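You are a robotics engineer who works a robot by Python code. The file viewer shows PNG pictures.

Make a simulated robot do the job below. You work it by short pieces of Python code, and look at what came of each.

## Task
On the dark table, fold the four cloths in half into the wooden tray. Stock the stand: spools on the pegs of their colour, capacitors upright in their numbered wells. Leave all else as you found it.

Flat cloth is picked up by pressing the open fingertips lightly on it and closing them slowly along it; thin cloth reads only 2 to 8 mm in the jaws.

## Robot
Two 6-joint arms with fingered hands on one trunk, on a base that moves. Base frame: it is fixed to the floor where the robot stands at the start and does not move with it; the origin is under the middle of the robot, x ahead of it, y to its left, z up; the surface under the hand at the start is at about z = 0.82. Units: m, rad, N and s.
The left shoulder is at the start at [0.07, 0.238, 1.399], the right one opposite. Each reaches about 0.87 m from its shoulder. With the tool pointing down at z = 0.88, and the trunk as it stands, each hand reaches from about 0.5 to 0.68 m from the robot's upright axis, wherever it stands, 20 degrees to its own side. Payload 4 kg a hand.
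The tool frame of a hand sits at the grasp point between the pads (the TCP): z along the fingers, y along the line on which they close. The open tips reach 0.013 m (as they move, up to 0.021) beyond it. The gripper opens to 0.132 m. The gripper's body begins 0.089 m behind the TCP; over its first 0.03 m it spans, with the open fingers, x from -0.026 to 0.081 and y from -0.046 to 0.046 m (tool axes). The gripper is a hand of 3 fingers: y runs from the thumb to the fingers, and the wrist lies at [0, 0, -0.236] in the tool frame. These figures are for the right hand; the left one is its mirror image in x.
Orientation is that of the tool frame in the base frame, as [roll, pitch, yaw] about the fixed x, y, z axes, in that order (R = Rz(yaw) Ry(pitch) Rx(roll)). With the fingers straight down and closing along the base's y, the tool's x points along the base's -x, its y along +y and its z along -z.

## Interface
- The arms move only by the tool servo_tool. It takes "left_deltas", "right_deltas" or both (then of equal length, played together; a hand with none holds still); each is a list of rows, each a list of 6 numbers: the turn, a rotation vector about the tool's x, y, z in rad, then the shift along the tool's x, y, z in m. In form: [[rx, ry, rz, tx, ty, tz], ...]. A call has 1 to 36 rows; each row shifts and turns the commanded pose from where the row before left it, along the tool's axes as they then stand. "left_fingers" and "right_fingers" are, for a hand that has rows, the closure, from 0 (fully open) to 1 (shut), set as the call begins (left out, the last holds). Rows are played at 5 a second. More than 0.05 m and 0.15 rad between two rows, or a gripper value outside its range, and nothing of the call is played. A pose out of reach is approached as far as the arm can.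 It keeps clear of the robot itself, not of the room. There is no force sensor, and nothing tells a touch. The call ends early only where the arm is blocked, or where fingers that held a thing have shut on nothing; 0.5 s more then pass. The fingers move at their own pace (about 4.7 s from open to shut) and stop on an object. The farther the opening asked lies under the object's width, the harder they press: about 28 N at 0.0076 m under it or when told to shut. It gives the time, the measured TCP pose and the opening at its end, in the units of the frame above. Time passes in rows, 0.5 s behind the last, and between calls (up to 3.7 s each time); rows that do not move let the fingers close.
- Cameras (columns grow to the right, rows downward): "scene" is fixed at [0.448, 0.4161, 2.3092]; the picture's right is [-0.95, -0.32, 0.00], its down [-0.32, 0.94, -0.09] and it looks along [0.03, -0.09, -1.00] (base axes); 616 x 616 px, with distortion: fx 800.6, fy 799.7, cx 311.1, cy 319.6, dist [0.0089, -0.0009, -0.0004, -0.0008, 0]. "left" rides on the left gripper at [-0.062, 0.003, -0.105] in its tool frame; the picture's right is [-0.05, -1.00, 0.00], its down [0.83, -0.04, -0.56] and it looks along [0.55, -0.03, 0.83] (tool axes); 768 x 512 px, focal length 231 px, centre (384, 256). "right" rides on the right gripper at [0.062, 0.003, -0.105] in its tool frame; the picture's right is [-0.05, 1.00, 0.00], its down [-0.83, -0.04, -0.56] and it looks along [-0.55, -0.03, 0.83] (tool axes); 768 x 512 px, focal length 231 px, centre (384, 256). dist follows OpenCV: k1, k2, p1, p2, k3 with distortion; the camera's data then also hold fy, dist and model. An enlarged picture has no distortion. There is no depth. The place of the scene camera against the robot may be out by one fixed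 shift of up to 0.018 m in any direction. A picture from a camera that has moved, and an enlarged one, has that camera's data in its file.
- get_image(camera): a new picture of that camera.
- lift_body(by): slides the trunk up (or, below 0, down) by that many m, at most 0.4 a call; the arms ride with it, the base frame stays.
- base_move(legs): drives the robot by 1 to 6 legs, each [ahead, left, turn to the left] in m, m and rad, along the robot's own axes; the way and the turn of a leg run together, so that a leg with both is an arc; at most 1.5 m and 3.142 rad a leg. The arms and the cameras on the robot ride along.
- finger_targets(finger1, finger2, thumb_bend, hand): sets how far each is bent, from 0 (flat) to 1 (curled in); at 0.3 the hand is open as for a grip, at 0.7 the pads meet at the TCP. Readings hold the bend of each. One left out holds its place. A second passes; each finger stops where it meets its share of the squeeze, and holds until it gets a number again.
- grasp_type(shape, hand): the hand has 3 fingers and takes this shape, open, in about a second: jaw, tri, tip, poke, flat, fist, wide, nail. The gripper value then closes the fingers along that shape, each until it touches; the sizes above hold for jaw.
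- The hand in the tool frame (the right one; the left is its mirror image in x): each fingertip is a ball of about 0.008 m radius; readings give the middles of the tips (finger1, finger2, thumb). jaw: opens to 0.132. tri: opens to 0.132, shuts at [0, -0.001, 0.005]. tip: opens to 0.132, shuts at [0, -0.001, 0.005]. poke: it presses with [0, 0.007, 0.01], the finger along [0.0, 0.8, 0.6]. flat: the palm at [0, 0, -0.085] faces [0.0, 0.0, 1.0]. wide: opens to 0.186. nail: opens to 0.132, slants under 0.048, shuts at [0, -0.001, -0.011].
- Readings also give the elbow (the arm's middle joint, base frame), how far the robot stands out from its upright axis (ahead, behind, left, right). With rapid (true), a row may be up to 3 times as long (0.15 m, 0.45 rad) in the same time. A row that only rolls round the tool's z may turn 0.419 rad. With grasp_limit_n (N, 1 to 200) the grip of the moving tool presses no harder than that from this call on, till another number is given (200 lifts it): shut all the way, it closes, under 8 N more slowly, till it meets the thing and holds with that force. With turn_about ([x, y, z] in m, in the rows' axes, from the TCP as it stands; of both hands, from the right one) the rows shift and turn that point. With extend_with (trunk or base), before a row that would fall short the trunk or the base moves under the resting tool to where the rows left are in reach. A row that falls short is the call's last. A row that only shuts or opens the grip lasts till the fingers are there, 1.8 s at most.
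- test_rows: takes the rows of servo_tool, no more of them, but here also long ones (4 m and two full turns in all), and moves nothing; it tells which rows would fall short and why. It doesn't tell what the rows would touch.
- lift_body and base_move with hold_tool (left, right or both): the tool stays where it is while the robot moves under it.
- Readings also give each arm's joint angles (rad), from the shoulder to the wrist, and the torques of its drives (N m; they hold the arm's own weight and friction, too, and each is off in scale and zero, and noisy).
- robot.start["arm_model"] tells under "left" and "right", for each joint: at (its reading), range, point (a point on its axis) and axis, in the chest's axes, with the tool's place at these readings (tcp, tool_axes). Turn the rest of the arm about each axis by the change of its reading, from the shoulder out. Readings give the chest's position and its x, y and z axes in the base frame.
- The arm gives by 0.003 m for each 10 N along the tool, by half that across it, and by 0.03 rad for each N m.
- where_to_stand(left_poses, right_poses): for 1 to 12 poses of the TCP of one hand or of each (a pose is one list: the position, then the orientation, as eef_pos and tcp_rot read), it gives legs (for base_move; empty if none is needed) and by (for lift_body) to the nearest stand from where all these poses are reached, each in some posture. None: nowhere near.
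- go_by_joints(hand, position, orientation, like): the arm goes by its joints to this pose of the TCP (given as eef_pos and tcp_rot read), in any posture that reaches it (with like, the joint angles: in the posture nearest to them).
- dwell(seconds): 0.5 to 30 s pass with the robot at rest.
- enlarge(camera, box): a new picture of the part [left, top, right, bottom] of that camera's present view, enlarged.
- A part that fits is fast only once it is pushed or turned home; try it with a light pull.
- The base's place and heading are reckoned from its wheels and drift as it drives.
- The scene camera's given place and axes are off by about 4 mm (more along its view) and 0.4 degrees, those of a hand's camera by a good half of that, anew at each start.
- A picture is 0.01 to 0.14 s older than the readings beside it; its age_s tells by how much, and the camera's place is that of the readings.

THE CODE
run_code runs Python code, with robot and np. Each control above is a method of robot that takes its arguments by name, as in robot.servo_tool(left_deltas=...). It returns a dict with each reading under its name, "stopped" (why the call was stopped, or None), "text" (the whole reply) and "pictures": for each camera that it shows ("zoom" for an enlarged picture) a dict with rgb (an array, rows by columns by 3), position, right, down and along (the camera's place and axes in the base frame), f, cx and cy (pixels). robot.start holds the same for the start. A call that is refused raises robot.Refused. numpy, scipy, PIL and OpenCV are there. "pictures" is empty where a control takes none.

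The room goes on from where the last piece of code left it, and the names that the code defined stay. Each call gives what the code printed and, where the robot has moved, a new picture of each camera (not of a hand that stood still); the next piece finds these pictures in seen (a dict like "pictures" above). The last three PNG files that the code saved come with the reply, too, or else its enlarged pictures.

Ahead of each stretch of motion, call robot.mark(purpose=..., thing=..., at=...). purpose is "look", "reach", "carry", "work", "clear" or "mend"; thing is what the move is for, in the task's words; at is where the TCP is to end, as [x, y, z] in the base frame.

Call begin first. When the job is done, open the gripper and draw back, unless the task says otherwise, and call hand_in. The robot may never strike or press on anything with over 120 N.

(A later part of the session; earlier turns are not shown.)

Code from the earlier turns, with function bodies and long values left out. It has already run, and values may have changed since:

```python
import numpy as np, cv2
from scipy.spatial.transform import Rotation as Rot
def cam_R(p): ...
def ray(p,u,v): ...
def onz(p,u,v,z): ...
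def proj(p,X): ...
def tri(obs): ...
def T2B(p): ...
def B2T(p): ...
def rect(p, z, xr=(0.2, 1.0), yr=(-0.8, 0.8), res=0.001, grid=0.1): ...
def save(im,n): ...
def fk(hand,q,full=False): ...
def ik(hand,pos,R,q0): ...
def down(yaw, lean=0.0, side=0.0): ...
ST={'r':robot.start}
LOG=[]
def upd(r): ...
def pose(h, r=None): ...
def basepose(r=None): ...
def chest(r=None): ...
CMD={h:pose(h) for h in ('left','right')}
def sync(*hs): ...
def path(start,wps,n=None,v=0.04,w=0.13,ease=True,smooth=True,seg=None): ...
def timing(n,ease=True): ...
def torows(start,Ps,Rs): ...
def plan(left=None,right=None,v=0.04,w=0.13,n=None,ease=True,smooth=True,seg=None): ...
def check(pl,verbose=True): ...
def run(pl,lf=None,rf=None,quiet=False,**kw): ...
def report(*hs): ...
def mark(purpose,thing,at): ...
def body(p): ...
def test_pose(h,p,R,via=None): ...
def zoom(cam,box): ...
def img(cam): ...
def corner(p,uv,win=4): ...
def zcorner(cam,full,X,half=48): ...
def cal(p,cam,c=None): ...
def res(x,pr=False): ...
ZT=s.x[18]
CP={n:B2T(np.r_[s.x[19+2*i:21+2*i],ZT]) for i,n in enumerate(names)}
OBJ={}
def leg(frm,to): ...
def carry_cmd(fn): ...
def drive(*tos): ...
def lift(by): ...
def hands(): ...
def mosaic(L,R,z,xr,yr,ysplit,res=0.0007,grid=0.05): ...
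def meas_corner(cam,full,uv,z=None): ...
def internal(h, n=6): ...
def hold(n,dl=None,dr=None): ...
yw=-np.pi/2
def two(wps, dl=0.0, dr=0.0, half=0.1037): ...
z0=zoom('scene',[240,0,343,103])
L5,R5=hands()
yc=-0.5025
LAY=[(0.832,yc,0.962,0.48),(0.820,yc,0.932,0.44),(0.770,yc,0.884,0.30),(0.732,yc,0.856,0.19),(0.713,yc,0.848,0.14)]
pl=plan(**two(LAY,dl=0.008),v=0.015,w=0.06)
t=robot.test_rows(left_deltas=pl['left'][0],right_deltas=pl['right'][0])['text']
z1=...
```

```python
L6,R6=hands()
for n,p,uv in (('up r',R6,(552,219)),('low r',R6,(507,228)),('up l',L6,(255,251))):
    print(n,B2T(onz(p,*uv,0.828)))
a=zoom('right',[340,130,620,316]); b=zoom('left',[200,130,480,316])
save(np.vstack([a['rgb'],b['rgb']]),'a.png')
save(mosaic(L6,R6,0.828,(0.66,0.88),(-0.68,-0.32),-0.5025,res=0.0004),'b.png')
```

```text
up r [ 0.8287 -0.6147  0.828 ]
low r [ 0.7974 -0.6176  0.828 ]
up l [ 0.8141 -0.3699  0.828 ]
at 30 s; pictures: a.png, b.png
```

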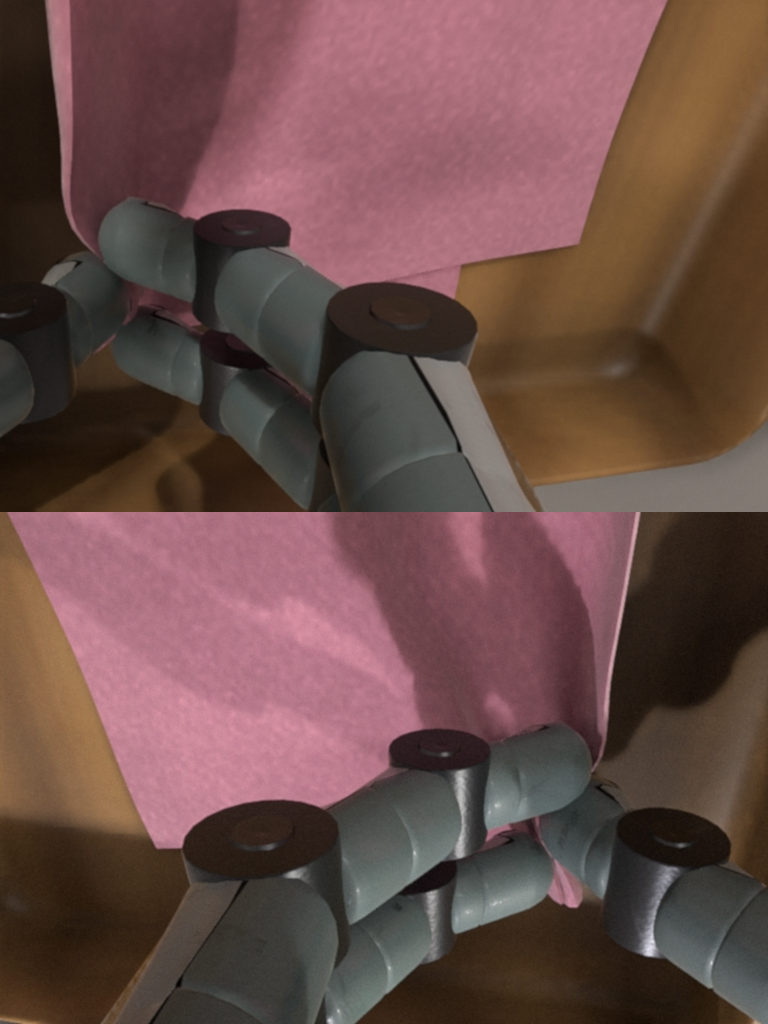

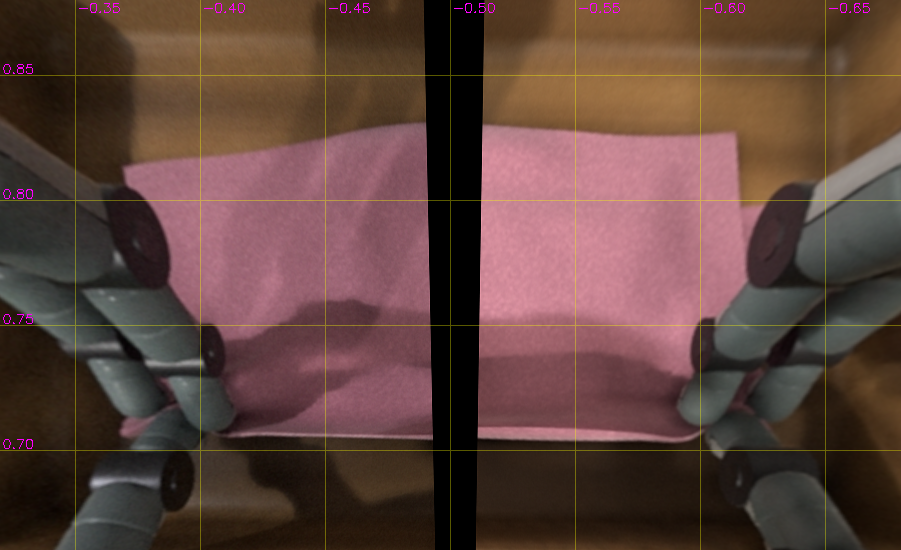

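```python
def campose(h,r,like):
    # camera of hand h at reading r, from a picture 'like' taken at the present reading
    p0,R0_=np.array(ST['r'][h+'_eef_pos']),Rot.from_euler('xyz',ST['r'][h+'_tcp_rot']).as_matrix()
    p1,R1_=np.array(r[h+'_eef_pos']),Rot.from_euler('xyz',r[h+'_tcp_rot']).as_matrix()
    D=R1_@R0_.T; q=dict(like); q['position']=p1+D@(like['position']-p0)
    for k in ('right','down','along'): q[k]=D@like[k]
    return q
print([ (i,r['t']) for i,r in enumerate(LOG)])
for i,pts in ((3,dict(right=[(185,260),(591,246)],left=[(587,282),(181,252)])),(4,dict(right=[(232,265),(589,232)],left=[(561,276),(236,272)]))):
    for h,like in (('left',L6),('right',R6)):
        q=campose(h,LOG[i],like); print(i,h,'tcp',pose(h,LOG[i])[0],[B2T(onz(q,*uv,ZT))[:2] for uv in pts[h]])
```

```text
[(0, 5.0), (1, 8.4), (2, 10.1), (3, 11.9), (4, 17.5), (5, 19.1), (6, 22.0), (7, 25.0), (8, 29.4)]
3 left tcp [ 0.5017 -0.4002  0.8344] [array([ 0.3708, -0.3681]), array([ 0.6259, -0.3839])]
3 right tcp [ 0.4881 -0.6083  0.8347] [array([ 0.3628, -0.6158]), array([ 0.6142, -0.6305])]
4 left tcp [ 0.5014 -0.4005  0.8325] [array([ 0.391 , -0.3743]), array([ 0.5953, -0.371 ])]
4 right tcp [ 0.4892 -0.6079  0.8345] [array([ 0.3918, -0.6214]), array([ 0.6105, -0.6203])]
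at 30 s; pictures: none, as the robot has not moved
```

```python
UP=[(0.710,yc,0.91,0.08),(0.702,yc,0.966,0.0)]
pl=plan(**two(UP,dl=0.008),v=0.02,w=0.06)
check(pl)
sv=dict(CMD)
for h in pl: CMD[h]=(pl[h][1][-1],pl[h][2][-1])
LAY2=[(0.706,yc,0.945,0.04),(0.720,yc,0.924,0.11),(0.768,yc,0.882,0.32),(0.800,yc,0.858,0.45),(0.814,yc,0.850,0.50)]
pl2=plan(**two(LAY2,dl=0.008),v=0.015,w=0.06)
CMD.update(sv)
t=robot.test_rows(left_deltas=pl['left'][0]+pl2['left'][0],right_deltas=pl['right'][0]+pl2['right'][0])['text']; print(t)
if 'short' not in t:
    mark('mend','pink cloth',pl['right'][1][-1])
    r=run(pl)
    z1=zoom('scene',[150,0,280,110])
```

```text
left 8 rows; max ik err 0.0000 at 4 q end [ 0.91 -0.25  0.94 -0.15 -1.86  0.15] min [ 0.77 -0.25  0.83 -0.19 -1.86  0.15] max [ 0.91 -0.23  0.94 -0.15 -1.48  0.16]
right 8 rows; max ik err 0.0000 at 4 q end [ 0.88 -0.27  0.98 -0.18 -1.88  0.15] min [ 0.74 -0.27  0.88 -0.21 -1.88  0.15] max [ 0.88 -0.26  0.98 -0.18 -1.5   0.16]
every row is in reach
left fingertips at the last pose, as now bent (base frame): [[0.786, -0.212, 0.965], [0.784, -0.188, 0.965], [0.774, -0.203, 0.965]]
right fingertips at the last pose, as now bent (base frame): [[0.837, -0.389, 0.961], [0.844, -0.412, 0.962], [0.828, -0.403, 0.962]]
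every row is in reach
left fingertips at the last pose, as now bent (base frame): [[0.895, -0.182, 0.846], [0.893, -0.158, 0.848], [0.885, -0.173, 0.842]]
right fingertips at the last pose, as now bent (base frame): [[0.947, -0.359, 0.848], [0.953, -0.382, 0.849], [0.939, -0.373, 0.843]]
left pos [ 0.7109 -0.3987  0.9646] err mm [ 0.9  0.1 -1.4] rot err [-0.     0.002  0.002] w 0.0072 tips [[-0.0117, -0.0072, 0.0021], [0.0125, -0.003, 0.001], [0.0004, -0.0156, 0.0008]] 
   q [0.908, -0.25, 0.0, 0.942, -0.161, -1.859, 0.155] tau [19.42, -1.8, -1.91, 6.43, -0.31, 0.0, 0.14]
right pos [ 0.7006 -0.6062  0.9656] err mm [-1.4  0.  -0.4] rot err [ 0.005  0.    -0.002] w 0.0 tips [[0.0113, 0.0038, 0.0048], [-0.0122, 0.0045, 0.0033], [0.0002, -0.0081, 0.0044]] 
   q [0.866, -0.269, 0.0, 1.016, -0.178, -1.892, 0.15] tau [16.44, -1.57, 0.21, 5.15, -0.35, -0.01, 0.07]
t 31.6 base [ 0.0691 -0.5049 -0.0003] chest z 1.3088
at 32 s; pictures: scene, right, left, 211_zoom.png
```

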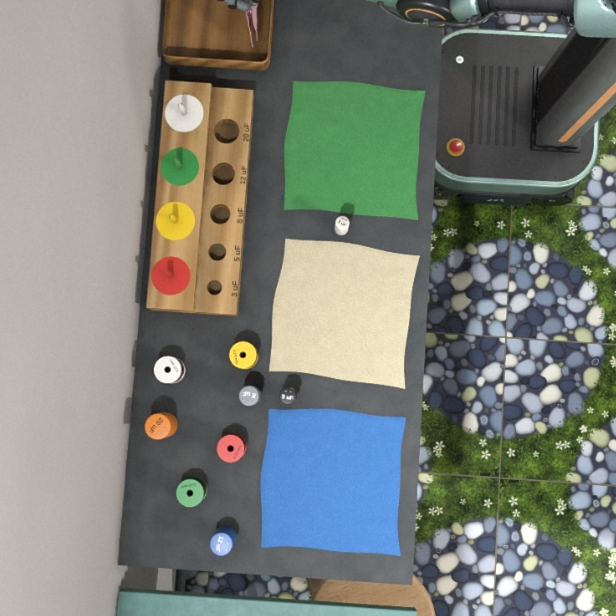

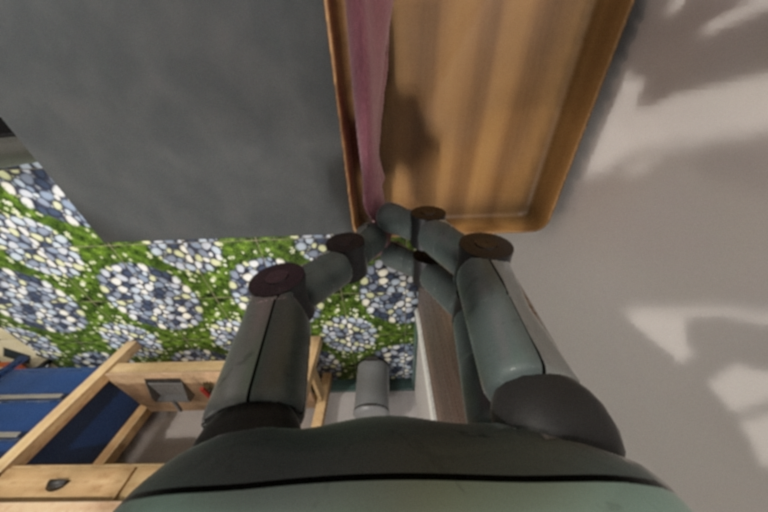

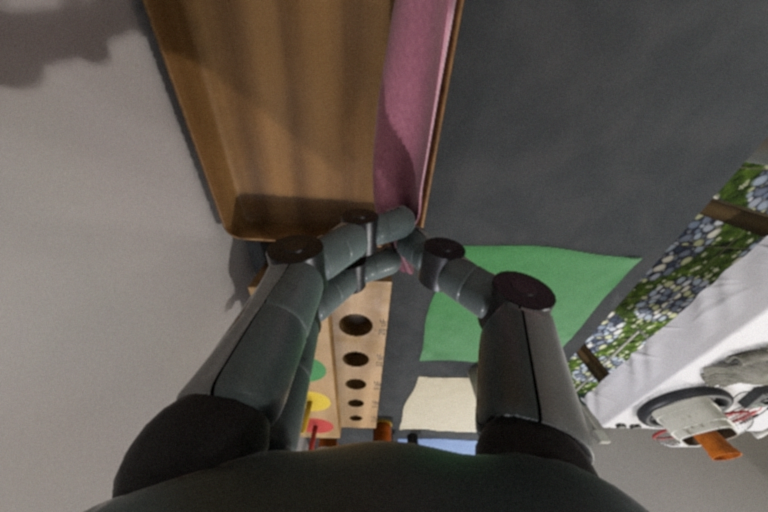

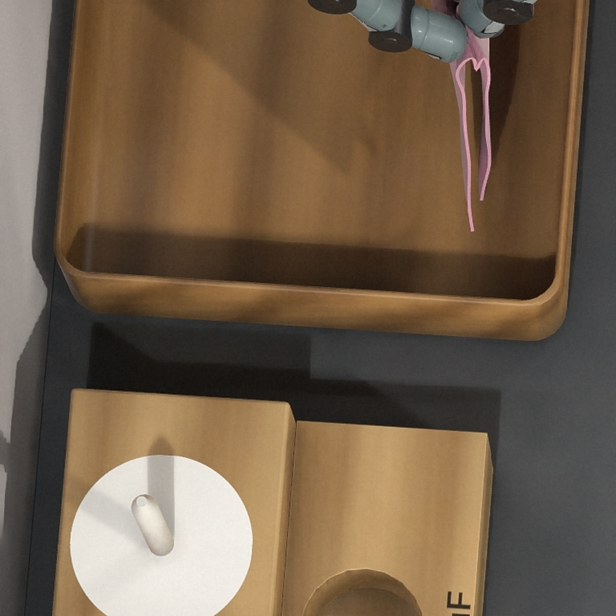

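```python
LAY2=[(0.711,yc,0.947,0.06),(0.728,yc,0.925,0.14),(0.773,yc,0.883,0.34),(0.802,yc,0.859,0.45),(0.816,yc,0.850,0.50)]
pl=plan(**two(LAY2,dl=0.004),v=0.015,w=0.06)
t=robot.test_rows(left_deltas=pl['left'][0],right_deltas=pl['right'][0])['text']; print(t)
if 'short' not in t:
    mark('work','pink cloth',pl['right'][1][-1])
    r=run(pl)
    z1=zoom('scene',[150,0,280,110])
    L6,R6=hands()
    save(z1['rgb'],'a.png')
    save(mosaic(L6,R6,0.828,(0.66,0.88),(-0.68,-0.32),-0.5025,res=0.0004),'b.png')
```

```text
every row is in reach
left fingertips at the last pose, as now bent (base frame): [[0.894, -0.183, 0.845], [0.891, -0.159, 0.848], [0.883, -0.173, 0.842]]
right fingertips at the last pose, as now bent (base frame): [[0.949, -0.358, 0.848], [0.955, -0.381, 0.849], [0.941, -0.373, 0.843]]
left pos [ 0.8232 -0.3994  0.8482] err mm [ 3.2 -0.6 -1.8] rot err [-0.004  0.002  0.004] w 0.0063 tips [[-0.0117, -0.0072, 0.0021], [0.0121, -0.0033, 0.0016], [-0.0006, -0.0146, 0.0016]] 
   q [0.96, -0.211, 0.0, 0.386, -0.248, -0.869, 0.262] tau [19.45, -0.27, -1.89, 6.7, -0.19, 0.32, 0.23]
right pos [ 0.8155 -0.6068  0.8496] err mm [-0.5 -0.6 -0.4] rot err [ 0.002  0.002 -0.003] w 0.0 tips [[0.0113, 0.0038, 0.0048], [-0.0122, 0.0045, 0.0033], [0.0002, -0.0081, 0.0044]] 
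   q [0.887, -0.225, 0.0, 0.525, -0.26, -0.937, 0.246] tau [16.1, -1.34, 0.23, 5.65, -0.39, 0.33, 0.05]
t 36.1 base [ 0.0691 -0.5049 -0.0003] chest z 1.3088
at 36 s; pictures: scene, right, left, a.png, b.png
```

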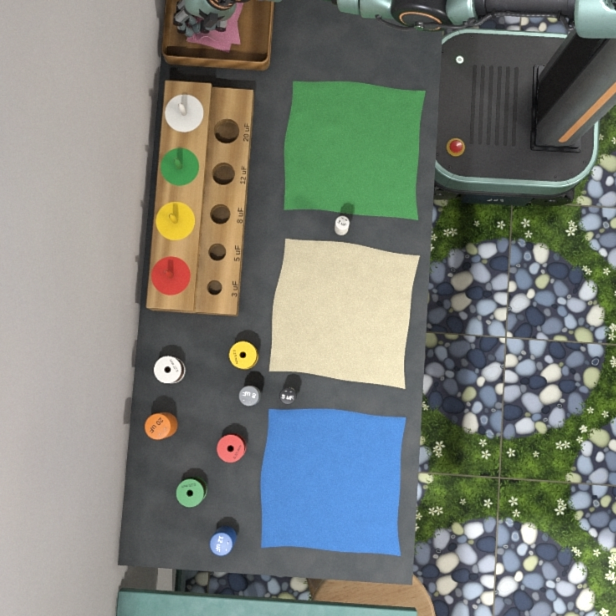

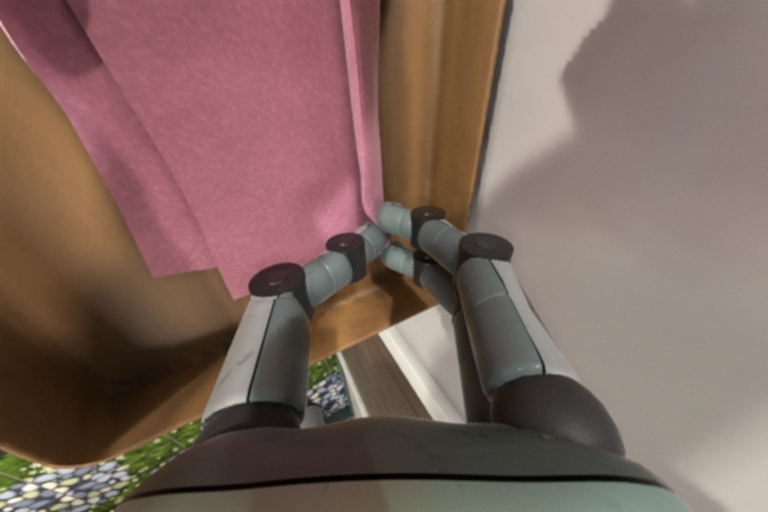

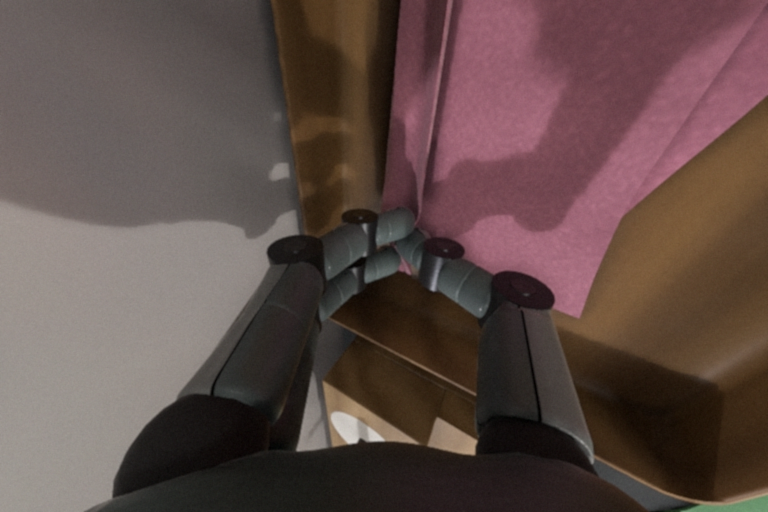

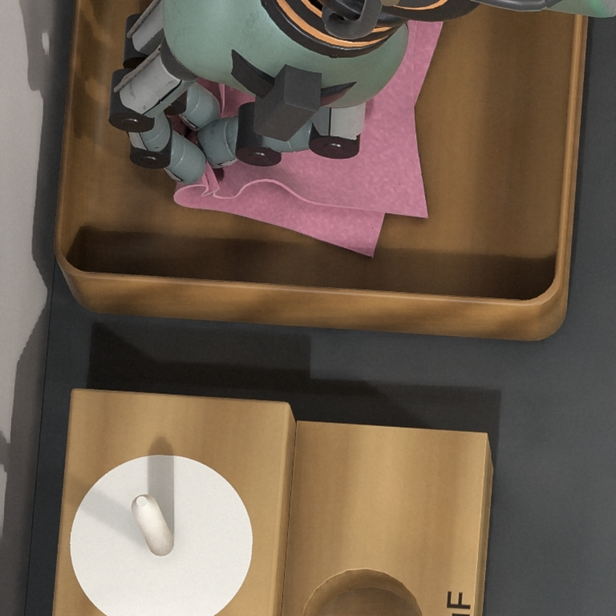

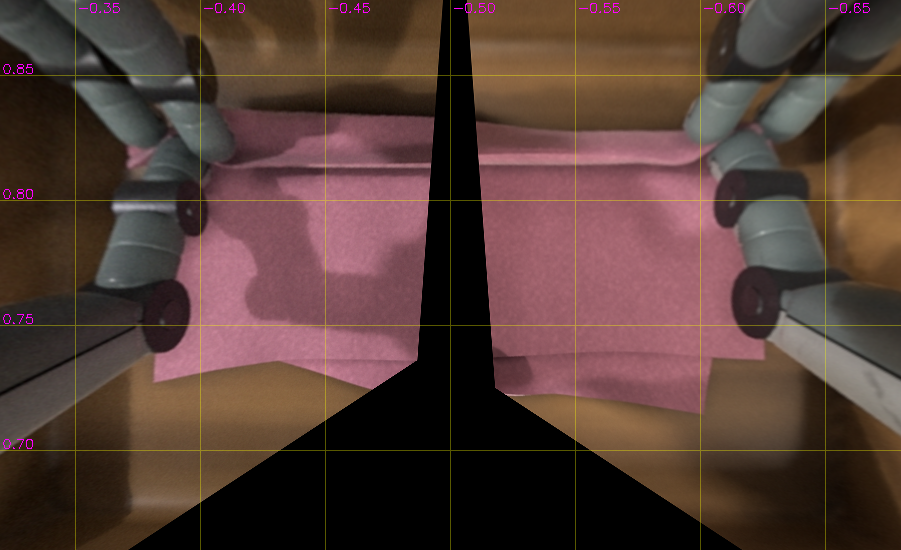

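```python
pl=plan(**two([(0.816,yc,0.851,0.50),(0.816,yc,0.856,0.49),(0.808,yc,0.880,0.44),(0.765,yc,0.925,0.25)],dl=0.004),seg=[3,2,2.5,3],n=11,ease=False)
mark('clear','pink cloth',pl['right'][1][-1])
r=run(pl,lf=0.7,rf=0.7)
z1=zoom('scene',[150,0,280,110])
L6,R6=hands()
save(z1['rgb'],'a.png')
save(mosaic(L6,R6,0.828,(0.66,0.88),(-0.68,-0.32),-0.5025,res=0.0004),'b.png')
```

```text
left pos [ 0.769  -0.3985  0.9257] err mm [0.  0.3 0.7] rot err [-0.002 -0.003 -0.   ] w 0.0396 tips [[-0.012, 0.0279, 0.0051], [0.0117, 0.0286, 0.0051], [-0.0001, -0.0289, 0.0038]] 
   q [0.869, -0.241, 0.0, 0.864, -0.195, -1.492, 0.157] tau [19.75, -3.39, -1.79, 6.68, 0.1, 0.24, 0.19]
right pos [ 0.764  -0.6066  0.9251] err mm [-1.  -0.4  0.1] rot err [ 0.002 -0.002 -0.002] w 0.0378 tips [[0.0123, 0.0272, 0.006], [-0.0122, 0.0279, 0.0056], [0.0004, -0.0297, 0.0045]] 
   q [0.852, -0.255, 0.0, 0.892, -0.208, -1.504, 0.159] tau [16.33, -2.87, 0.24, 5.36, -0.03, 0.36, 0.06]
t 40.0 base [ 0.0691 -0.5049 -0.0003] chest z 1.3088
at 40 s; pictures: scene, right, left, a.png, b.png
```

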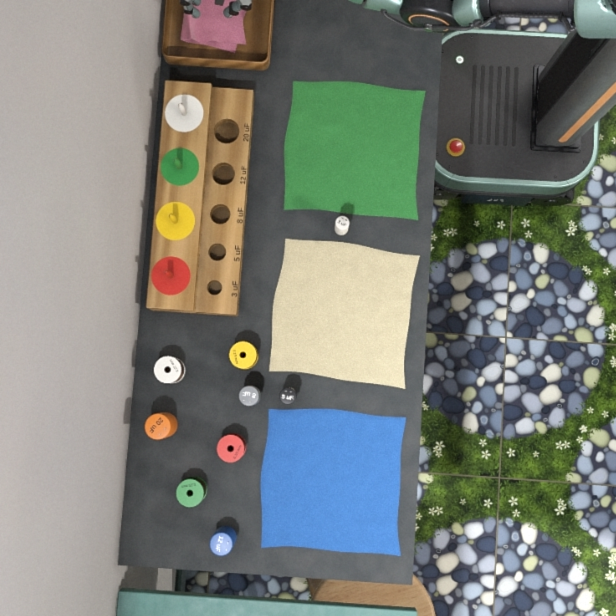

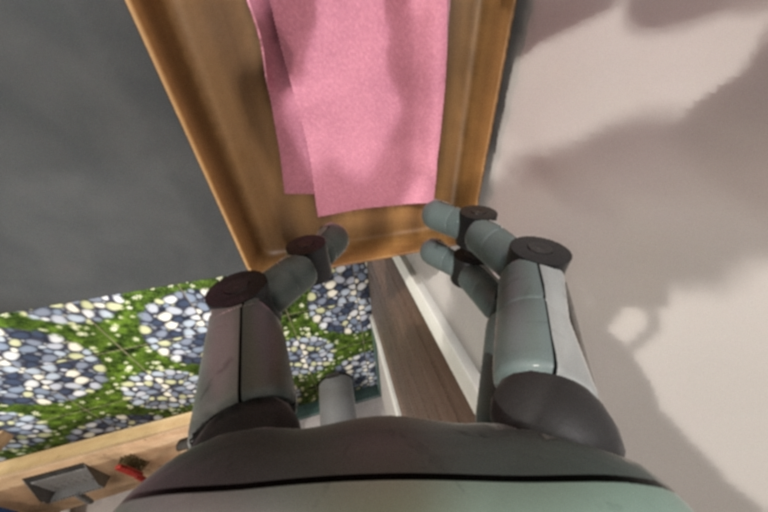

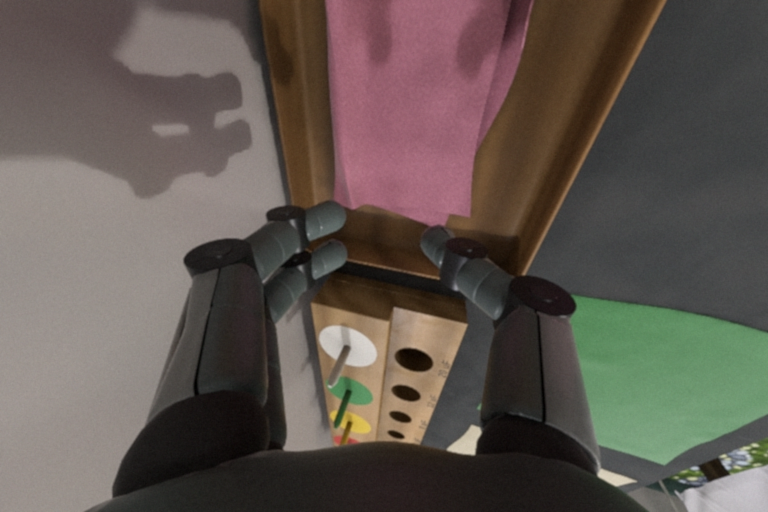

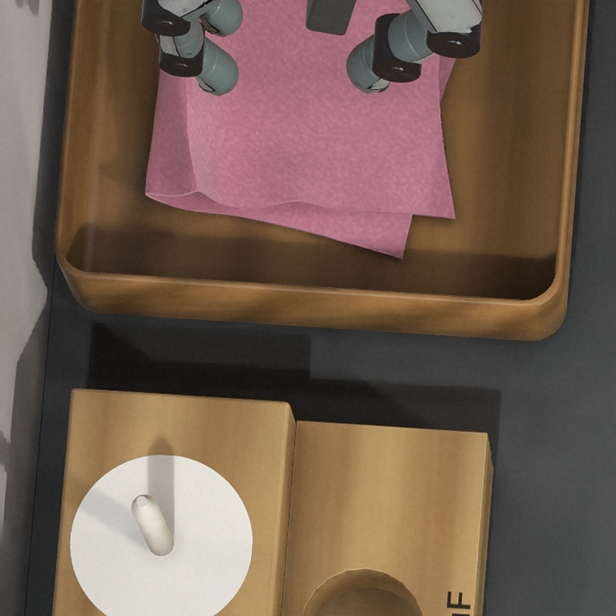

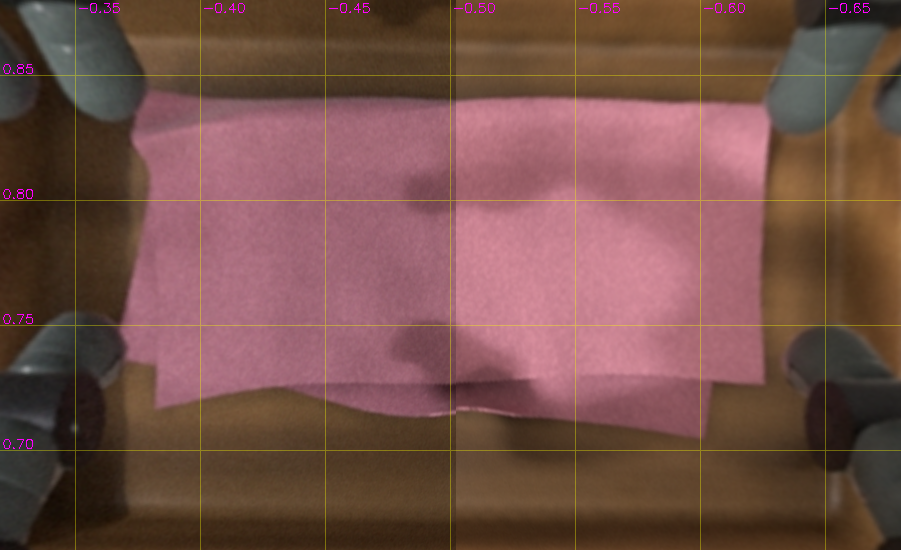

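```python
Rprev=campose('right',LOG[-2],R6); Lprev=campose('left',LOG[-2],L6)
Sz=cal(z1,'scene')
for n,p,uv in (('up r',R6,(318,217)),('low r',R6,(284,193)),('up l',L6,(469,216))):
    u=corner(p,uv,3)+.5; print(n,u,B2T(onz(p,*u,0.828)))
print('scene up l',B2T(onz(Sz,455.5,218.5,0.828)),'low l',B2T(onz(Sz,403,259,0.827)))
# tray floor: far floor edge seen from two places
def line_z(p1,uv1,p2,uv2):
    o1,d1=[B2T(a) for a in ray(p1,*uv1)]; o2,d2=[B2T(a) for a in ray(p2,*uv2)]
    s=np.linalg.solve(np.array([[d1[0],-d2[0]],[d1[2],-d2[2]]]),[o2[0]-o1[0],o2[2]-o1[2]]); return o1+s[0]*d1,o2+s[1]*d2
a=zoom('right',[200,0,400,133]); b=zoom('right',[250,130,500,297])
save(np.vstack([a['rgb'],b['rgb']]),'a.png')
# shadow-free check of heights from the laid state before release
print('low r seen twice',B2T(onz(Rprev,151,277,0.827)),B2T(onz(R6,284,193,0.827)))
print('up l: scene x hand',tri([(Sz,455.5,218.5),(L6,469.5,216.5)]))
```

```text
up r [318.3555 216.9768] [ 0.7271 -0.6261  0.828 ]
low r [284.8015 193.2472] [ 0.7051 -0.6014  0.828 ]
up l [470.4716 216.8236] [ 0.716  -0.3821  0.828 ]
scene up l [ 0.7142 -0.3672  0.828 ] low l [ 0.7342 -0.3496  0.827 ]
low r seen twice [ 0.7135 -0.601   0.827 ] [ 0.7044 -0.6014  0.827 ]
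up l: scene x hand (array([ 0.7886, -0.1745,  0.8106]), [np.float64(0.000991266538882869), np.float64(0.0009912665388826184)])
at 40 s; pictures: a.png
```

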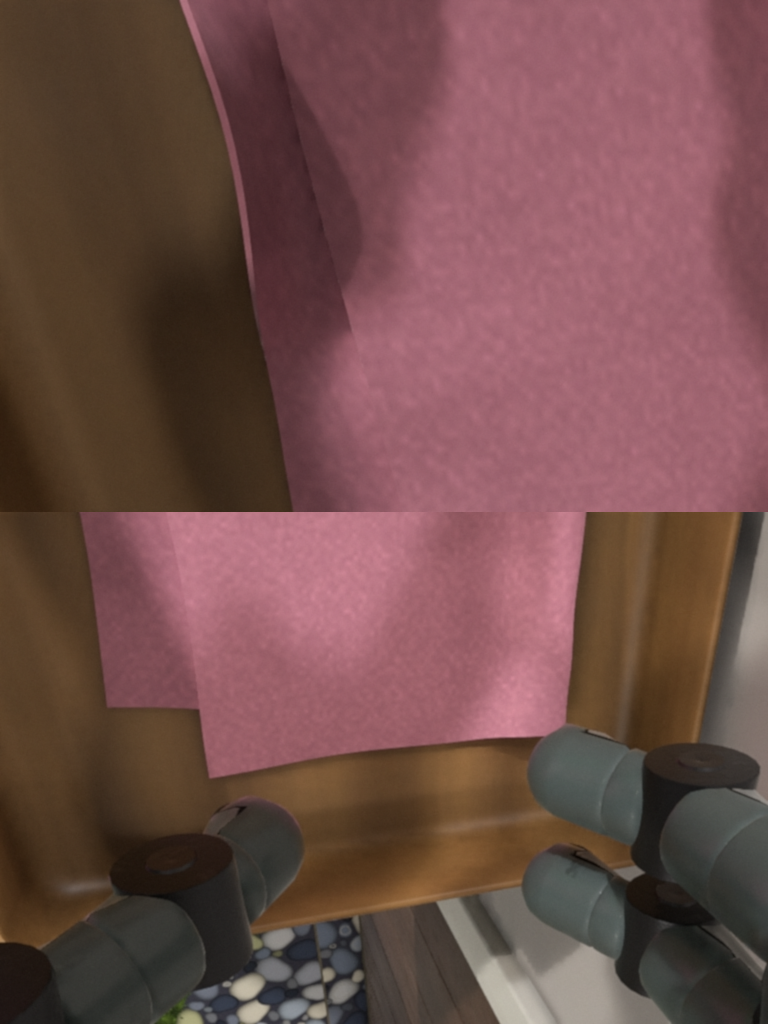

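```python
Rt=down(yw,0.18)
def thumb_tcp(h,x,y,zb):
    t=np.array(ST['r'][h+'_fingertips'][2]); return np.array([x,y,zb+0.008])-Rt@t
tl=thumb_tcp('left',0.7245,-0.3895,0.8255); tr=thumb_tcp('right',0.737,-0.618,0.8255)
print(tl,tr)
pl=plan(left=[(tl+[0.002,0,0.03],Rt),(tl+[0,0,0.006],Rt),(tl,Rt)],right=[(tr+[0,0,0.03],Rt),(tr+[0,0,0.006],Rt),(tr,Rt)],seg=[2.5,2,1.6],n=7)
t=robot.test_rows(left_deltas=pl['left'][0],right_deltas=pl['right'][0])['text']; print(t)
if 'short' not in t:
    mark('work','pink cloth',tr)
    r=run(pl)
```

```text
[ 0.7523 -0.3894  0.8424] [ 0.7654 -0.6184  0.8432]
every row is in reach
left fingertips at the last pose, as now bent (base frame): [[0.858, -0.182, 0.843], [0.852, -0.159, 0.843], [0.801, -0.186, 0.833]]
right fingertips at the last pose, as now bent (base frame): [[0.925, -0.377, 0.842], [0.931, -0.401, 0.843], [0.874, -0.404, 0.833]]
left pos [ 0.7526 -0.3895  0.8438] err mm [ 0.4 -0.1  1.4] rot err [ 0.  0. -0.] w 0.0396 tips [[-0.012, 0.0279, 0.0051], [0.0117, 0.0286, 0.0051], [0.0004, -0.028, 0.0039]] 
   q [0.888, -0.204, 0.0, 0.59, -0.162, -1.311, 0.178] tau [18.71, -2.91, -1.74, 6.13, 0.07, 0.39, 0.25]
right pos [ 0.7647 -0.6194  0.8435] err mm [-0.8 -1.   0.3] rot err [ 0.     0.002 -0.002] w 0.0378 tips [[0.0123, 0.0272, 0.006], [-0.0122, 0.0279, 0.0056], [0.0, -0.0277, 0.0039]] 
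   q [1.049, -0.197, 0.0, 0.29, -0.138, -1.169, 0.206] tau [15.93, -1.33, 0.23, 5.07, -0.11, 0.03, 0.02]
t 41.9 base [ 0.0691 -0.505  -0.0003] chest z 1.3079
at 42 s; pictures: scene, right, left
```

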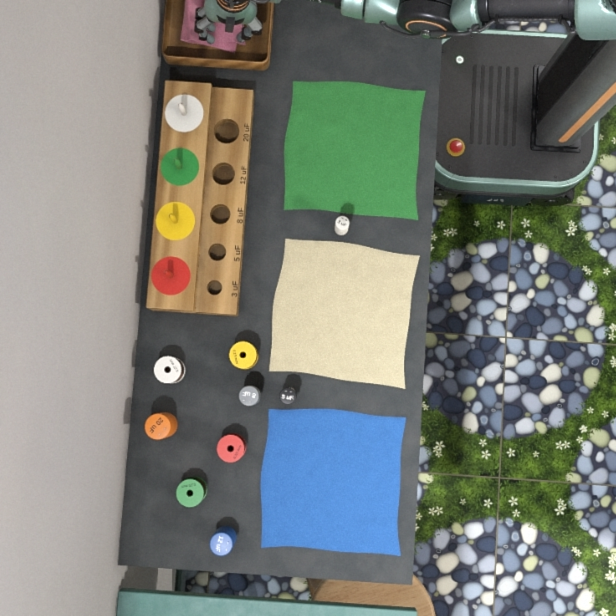

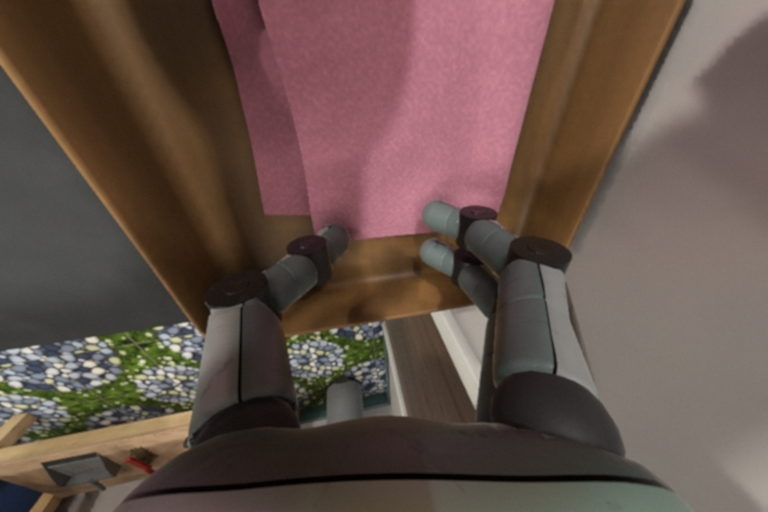

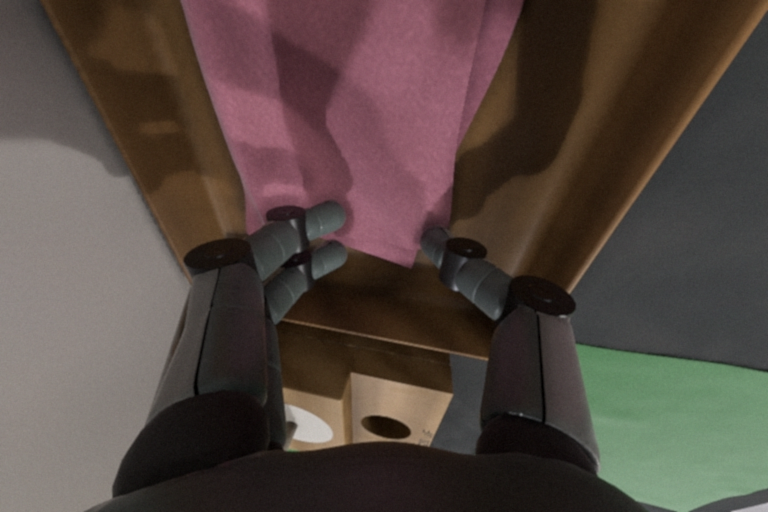

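```python
L7,R7=hands()
u=corner(R7,(264,214),3)+.5; X,e=tri([(R7,*u),(R6,284.8,193.25)]); print('low r',B2T(X),e)
u=corner(L7,(412,268),3)+.5; print(B2T(onz(L7,*u,X[2])))
zf=float(np.clip(X[2],0.8245,0.828)); dz=min(0,zf-0.0018-0.8255); print('dz',dz)
pl=plan(left=[(tl+[0,0,dz],Rt),(tl+[0.011,0.009,dz],Rt)],right=[(tr+[0,0,dz],Rt),(tr+[-0.016,0.012,dz],Rt)],seg=[1,5],n=6,ease=False,smooth=False)
mark('work','pink cloth',pl['right'][1][-1])
r=run(pl)
z1=zoom('scene',[150,0,280,110])
```

```text
low r [ 0.705  -0.6018  0.8271] [np.float64(6.334327469072872e-05), np.float64(6.33432746907023e-05)]
[ 0.737  -0.3648  0.8271]
dz -0.0002488140029430763
left pos [ 0.7638 -0.3809  0.8441] err mm [ 0.5 -0.5  1.9] rot err [ 0.     0.003 -0.   ] w 0.0393 tips [[-0.012, 0.0279, 0.0051], [0.0117, 0.0286, 0.0051], [-0.0002, -0.0293, 0.0048]] 
   q [1.0, -0.182, 0.0, 0.387, -0.133, -1.218, 0.182] tau [18.0, -0.77, -1.82, 5.1, -0.08, 0.34, 0.16]
right pos [ 0.7487 -0.6066  0.8431] err mm [-0.7 -0.2  0.1] rot err [ 0.     0.002 -0.002] w 0.0402 tips [[0.0123, 0.0272, 0.006], [-0.0122, 0.0279, 0.0056], [0.0004, -0.0293, 0.0044]] 
   q [0.892, -0.229, 0.0, 0.576, -0.178, -1.302, 0.199] tau [15.97, -3.51, 0.27, 5.01, -0.08, 0.13, 0.05]
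t 43.4 base [ 0.0691 -0.505  -0.0003] chest z 1.3085
at 43 s; pictures: scene, right, left, 232_zoom.png
```

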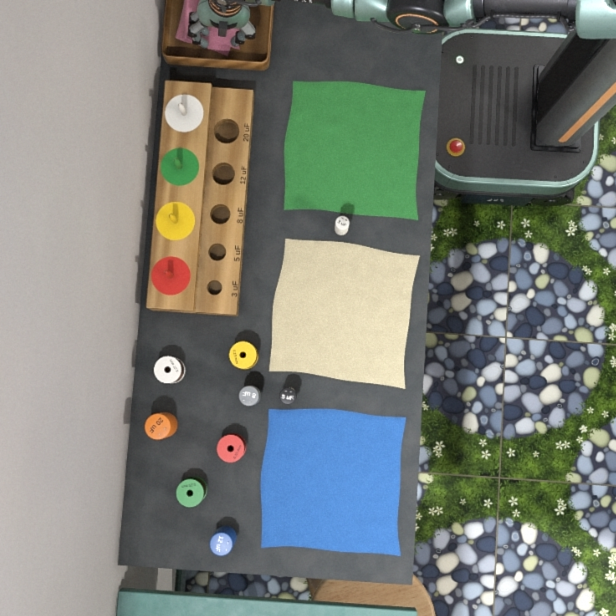

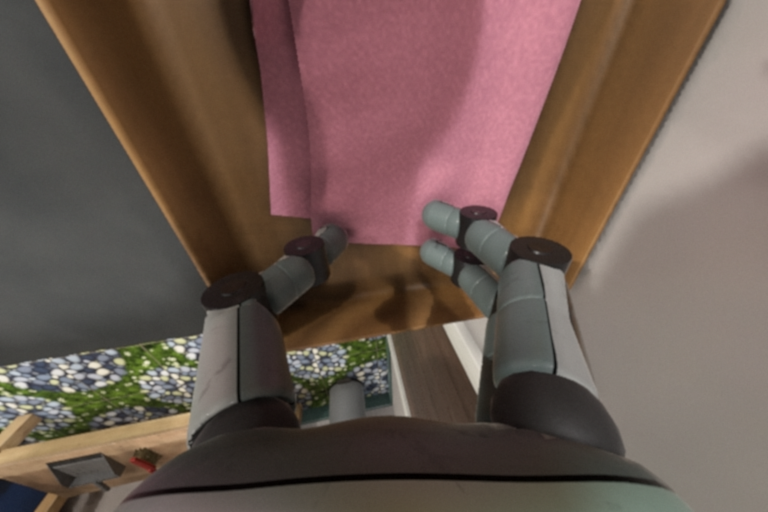

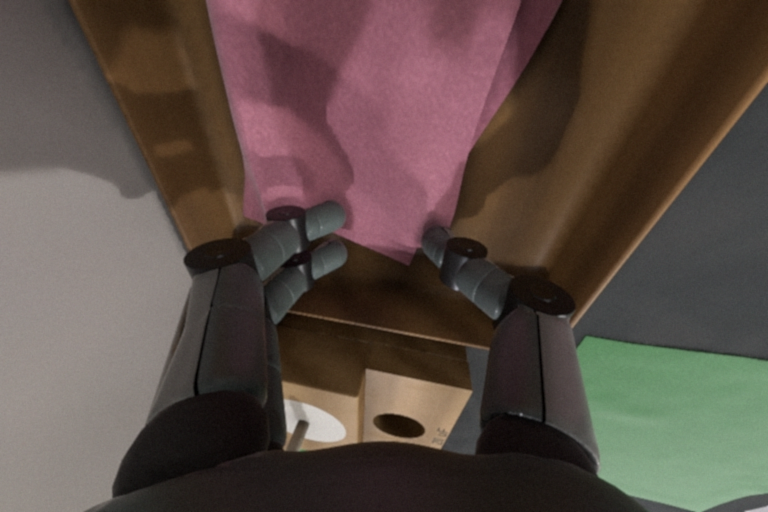

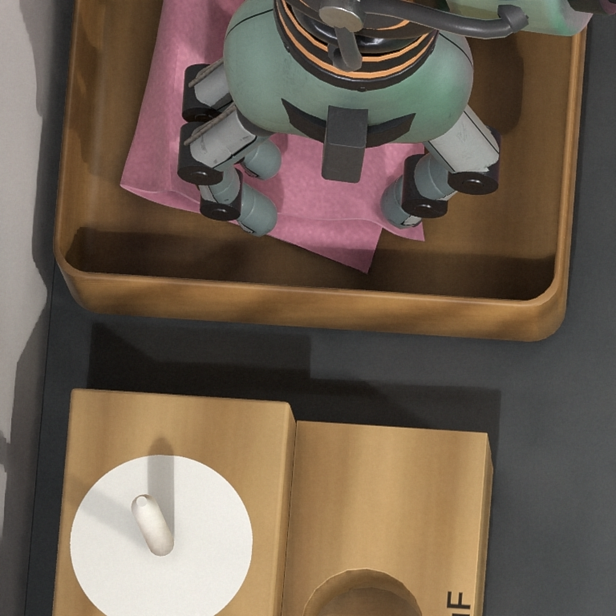

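```python
L8,R8=hands()
u=corner(R8,(271,214),3)+.5; print('low r',B2T(onz(R8,*u,0.827)))
u=corner(L8,(409,265),3)+.5; print('low l',B2T(onz(L8,*u,0.827)))
Sz=cal(z1,'scene'); print('scene up l',B2T(onz(Sz,424,241,0.828)),'low l',B2T(onz(Sz,368,273,0.827)),'fold l',B2T(onz(Sz,121,185,0.835)))
save(mosaic(L8,R8,0.828,(0.66,0.88),(-0.68,-0.32),-0.495,res=0.0004),'b.png')
```

```text
low r [ 0.6924 -0.5898  0.827 ]
low l [ 0.7495 -0.3579  0.827 ]
scene up l [ 0.7262 -0.3571  0.828 ] low l [ 0.7478 -0.3429  0.827 ] fold l [ 0.848  -0.3697  0.835 ]
at 43 s; pictures: b.png
```

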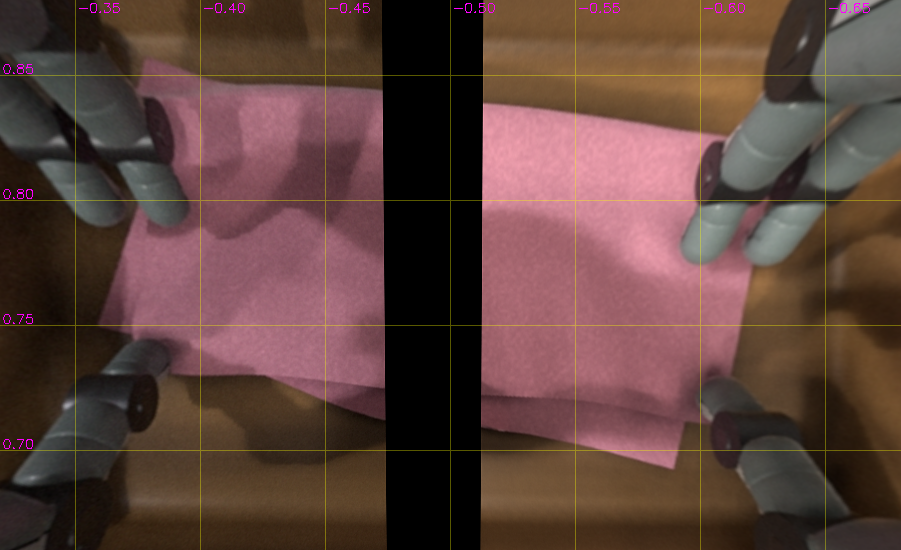

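```python
b=basepose()
def ready(b,z=0.955,x=0.635): return (b[0]+x,b[1],z,0.0)
pL,pR=CMD['left'][0],CMD['right'][0]
e=two([ready(b)],half=0.103)
pl=plan(left=[(pL+[-0.002,0,0.045],down(yw,0.16))]+e['left'],right=[(pR+[-0.002,0,0.045],down(yw,0.16))]+e['right'],v=0.028)
t=robot.test_rows(left_deltas=pl['left'][0],right_deltas=pl['right'][0])['text']; print(t)
if 'short' not in t:
    mark('clear','pink cloth',pl['right'][1][-1])
    r=run(pl,lf=0.66,rf=0.66)
    L9,R9=hands()
    save(mosaic(L9,R9,0.828,(0.66,0.88),(-0.68,-0.32),-0.5,res=0.0004),'b.png')
    mark('reach','green cloth',[0.515,-0.297,0.955])
    r=drive((-0.12,-0.194,0.0))
    report()
```

```text
every row is in reach
left fingertips at the last pose, as now bent (base frame): [[0.815, -0.207, 0.95], [0.809, -0.184, 0.95], [0.757, -0.211, 0.951]]
right fingertips at the last pose, as now bent (base frame): [[0.863, -0.383, 0.949], [0.869, -0.407, 0.95], [0.811, -0.41, 0.951]]
left pos [ 0.7041 -0.4021  0.9552] err mm [-0.  -0.1  0.2] rot err [-0.     0.002  0.002] w 0.0444 tips [[-0.0118, 0.0305, 0.0054], [0.0118, 0.0296, 0.005], [-0.0002, -0.0331, 0.0044]] 
   q [0.871, -0.26, 0.0, 0.979, -0.175, -1.861, 0.154] tau [19.52, -2.71, -1.9, 6.51, 0.18, 0.07, 0.19]
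right pos [ 0.7038 -0.6086  0.955 ] err mm [-0.3 -0.6  0. ] rot err [-0.    -0.    -0.002] w 0.0441 tips [[0.0122, 0.0302, 0.0057], [-0.0122, 0.0313, 0.0048], [0.0, -0.031, 0.0039]] 
   q [0.869, -0.26, 0.0, 0.979, -0.175, -1.859, 0.152] tau [15.61, -3.52, 0.23, 5.68, -0.07, 0.03, 0.05]
t 45.4 base [ 0.0691 -0.5049 -0.0003] chest z 1.3084
legs [[-0.189  0.311  0.   ]] -> [-0.119  -0.1873 -0.0083]
left pos [ 0.5191 -0.0956  0.9553] err mm [ 2.3 -6.2  0.2] rot err [ 0.     0.002 -0.001] w 0.0444 tips [[-0.0118, 0.0305, 0.0054], [0.0118, 0.0296, 0.005], [-0.0002, -0.0331, 0.0044]] 
   q [0.871, -0.26, 0.0, 0.977, -0.173, -1.859, 0.154] tau [19.57, -2.66, -1.86, 6.39, 0.17, 0.11, 0.2]
right pos [ 0.5165 -0.3023  0.9549] err mm [ 1.3 -6.9 -0.2] rot err [ 0.     0.    -0.004] w 0.0441 tips [[0.0122, 0.0302, 0.0057], [-0.0122, 0.0313, 0.0048], [0.0, -0.031, 0.0039]] 
   q [0.869, -0.262, 0.0, 0.979, -0.175, -1.857, 0.152] tau [16.45, -2.88, 0.24, 5.12, 0.03, 0.09, 0.07]
t 48.4 base [-0.119  -0.1873 -0.0083] chest z 1.3085
at 48 s; pictures: scene, right, left, b.png
```

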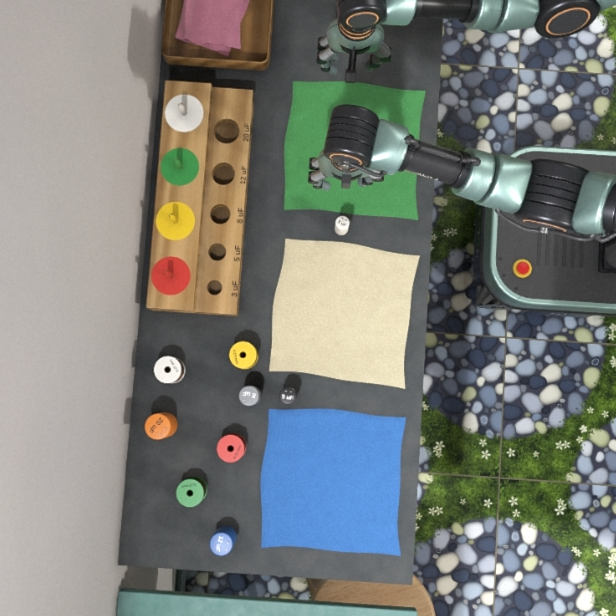

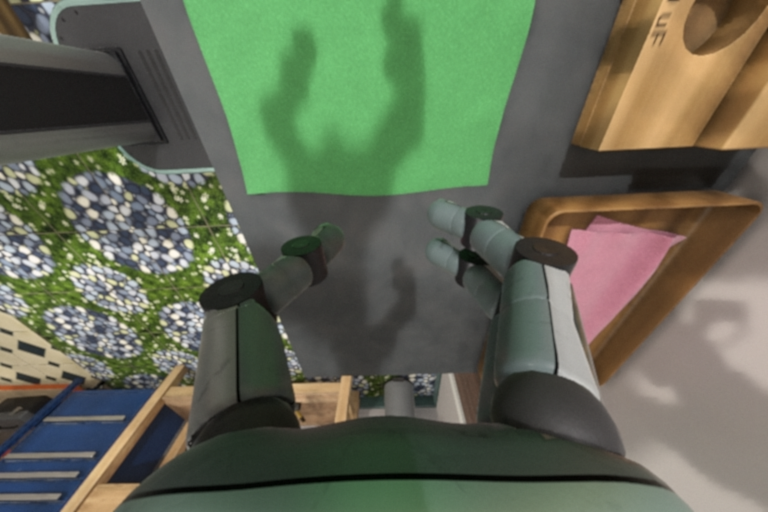

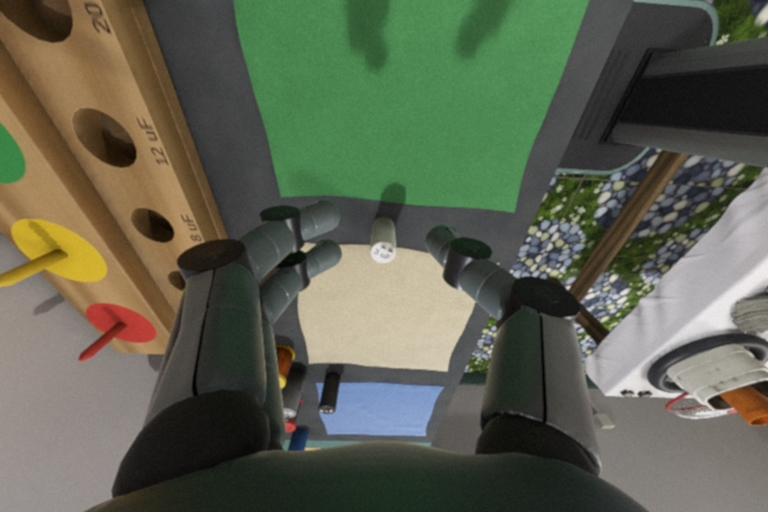

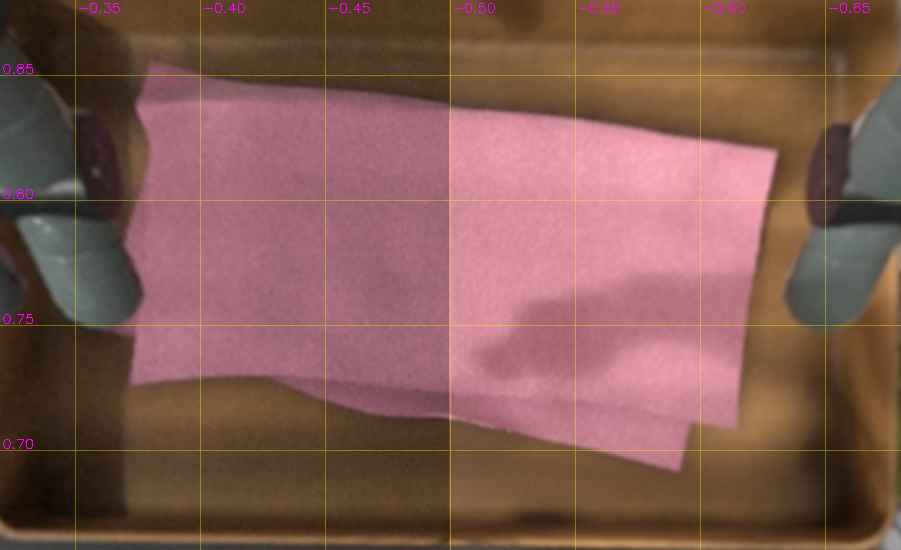

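```python
def corners(L,R,uvs):
    out={}
    for n,uv in uvs.items():
        p=L if n[1]=='l' else R; u=corner(p,uv,3)+.5; out[n]=B2T(onz(p,*u,ZT))
    return out
def fit2d(W,O):
    W=np.array(W)[:,:2];O=np.array(O)[:,:2]; a=W-W.mean(0);b=O-O.mean(0)
    th=np.arctan2((a[:,0]*b[:,1]-a[:,1]*b[:,0]).sum(),(a*b).sum()); Rz=Rot.from_euler('z',th).as_matrix()
    t=np.r_[O.mean(0),0]-Rz@np.r_[W.mean(0),0]
    print('odom turn %.4f'%th,'shift at the place',O.mean(0)-W.mean(0),'resid mm',np.round(((Rz[:2,:2]@W.T).T+t[:2]-O)*1000,1).tolist())
    return lambda p:Rz@np.array(p,float)+t
La_,Ra_=hands()
G0=corners(La_,Ra_,dict(fl=(281,196),nl=(514,212),nr=(248,194),fr=(487,185)))
print(G0); W2O=fit2d([CP['g_'+k] for k in G0],list(G0.values()))
print('3uF',W2O(OBJ['3']),B2T(onz(La_,383,251,0.8715)))
save(mosaic(La_,Ra_,ZT,(0.33,0.66),(-0.36,0.0),-0.195,res=0.0004),'b.png')
```

```text
{'fl': array([ 0.6265, -0.0687,  0.8215]), 'nl': array([ 0.3738, -0.0628,  0.8215]), 'nr': array([ 0.3705, -0.3118,  0.8215]), 'fr': array([ 0.6229, -0.3177,  0.8215])}
odom turn -0.0095 shift at the place [ 0.003  -0.0131] resid mm [[-0.4, 0.3], [0.5, 0.1], [-0.1, -0.2], [-0.0, -0.2]]
3uF [ 0.5169 -0.0384  0.8715] [ 0.5173 -0.0383  0.8715]
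at 48 s; pictures: b.png
```

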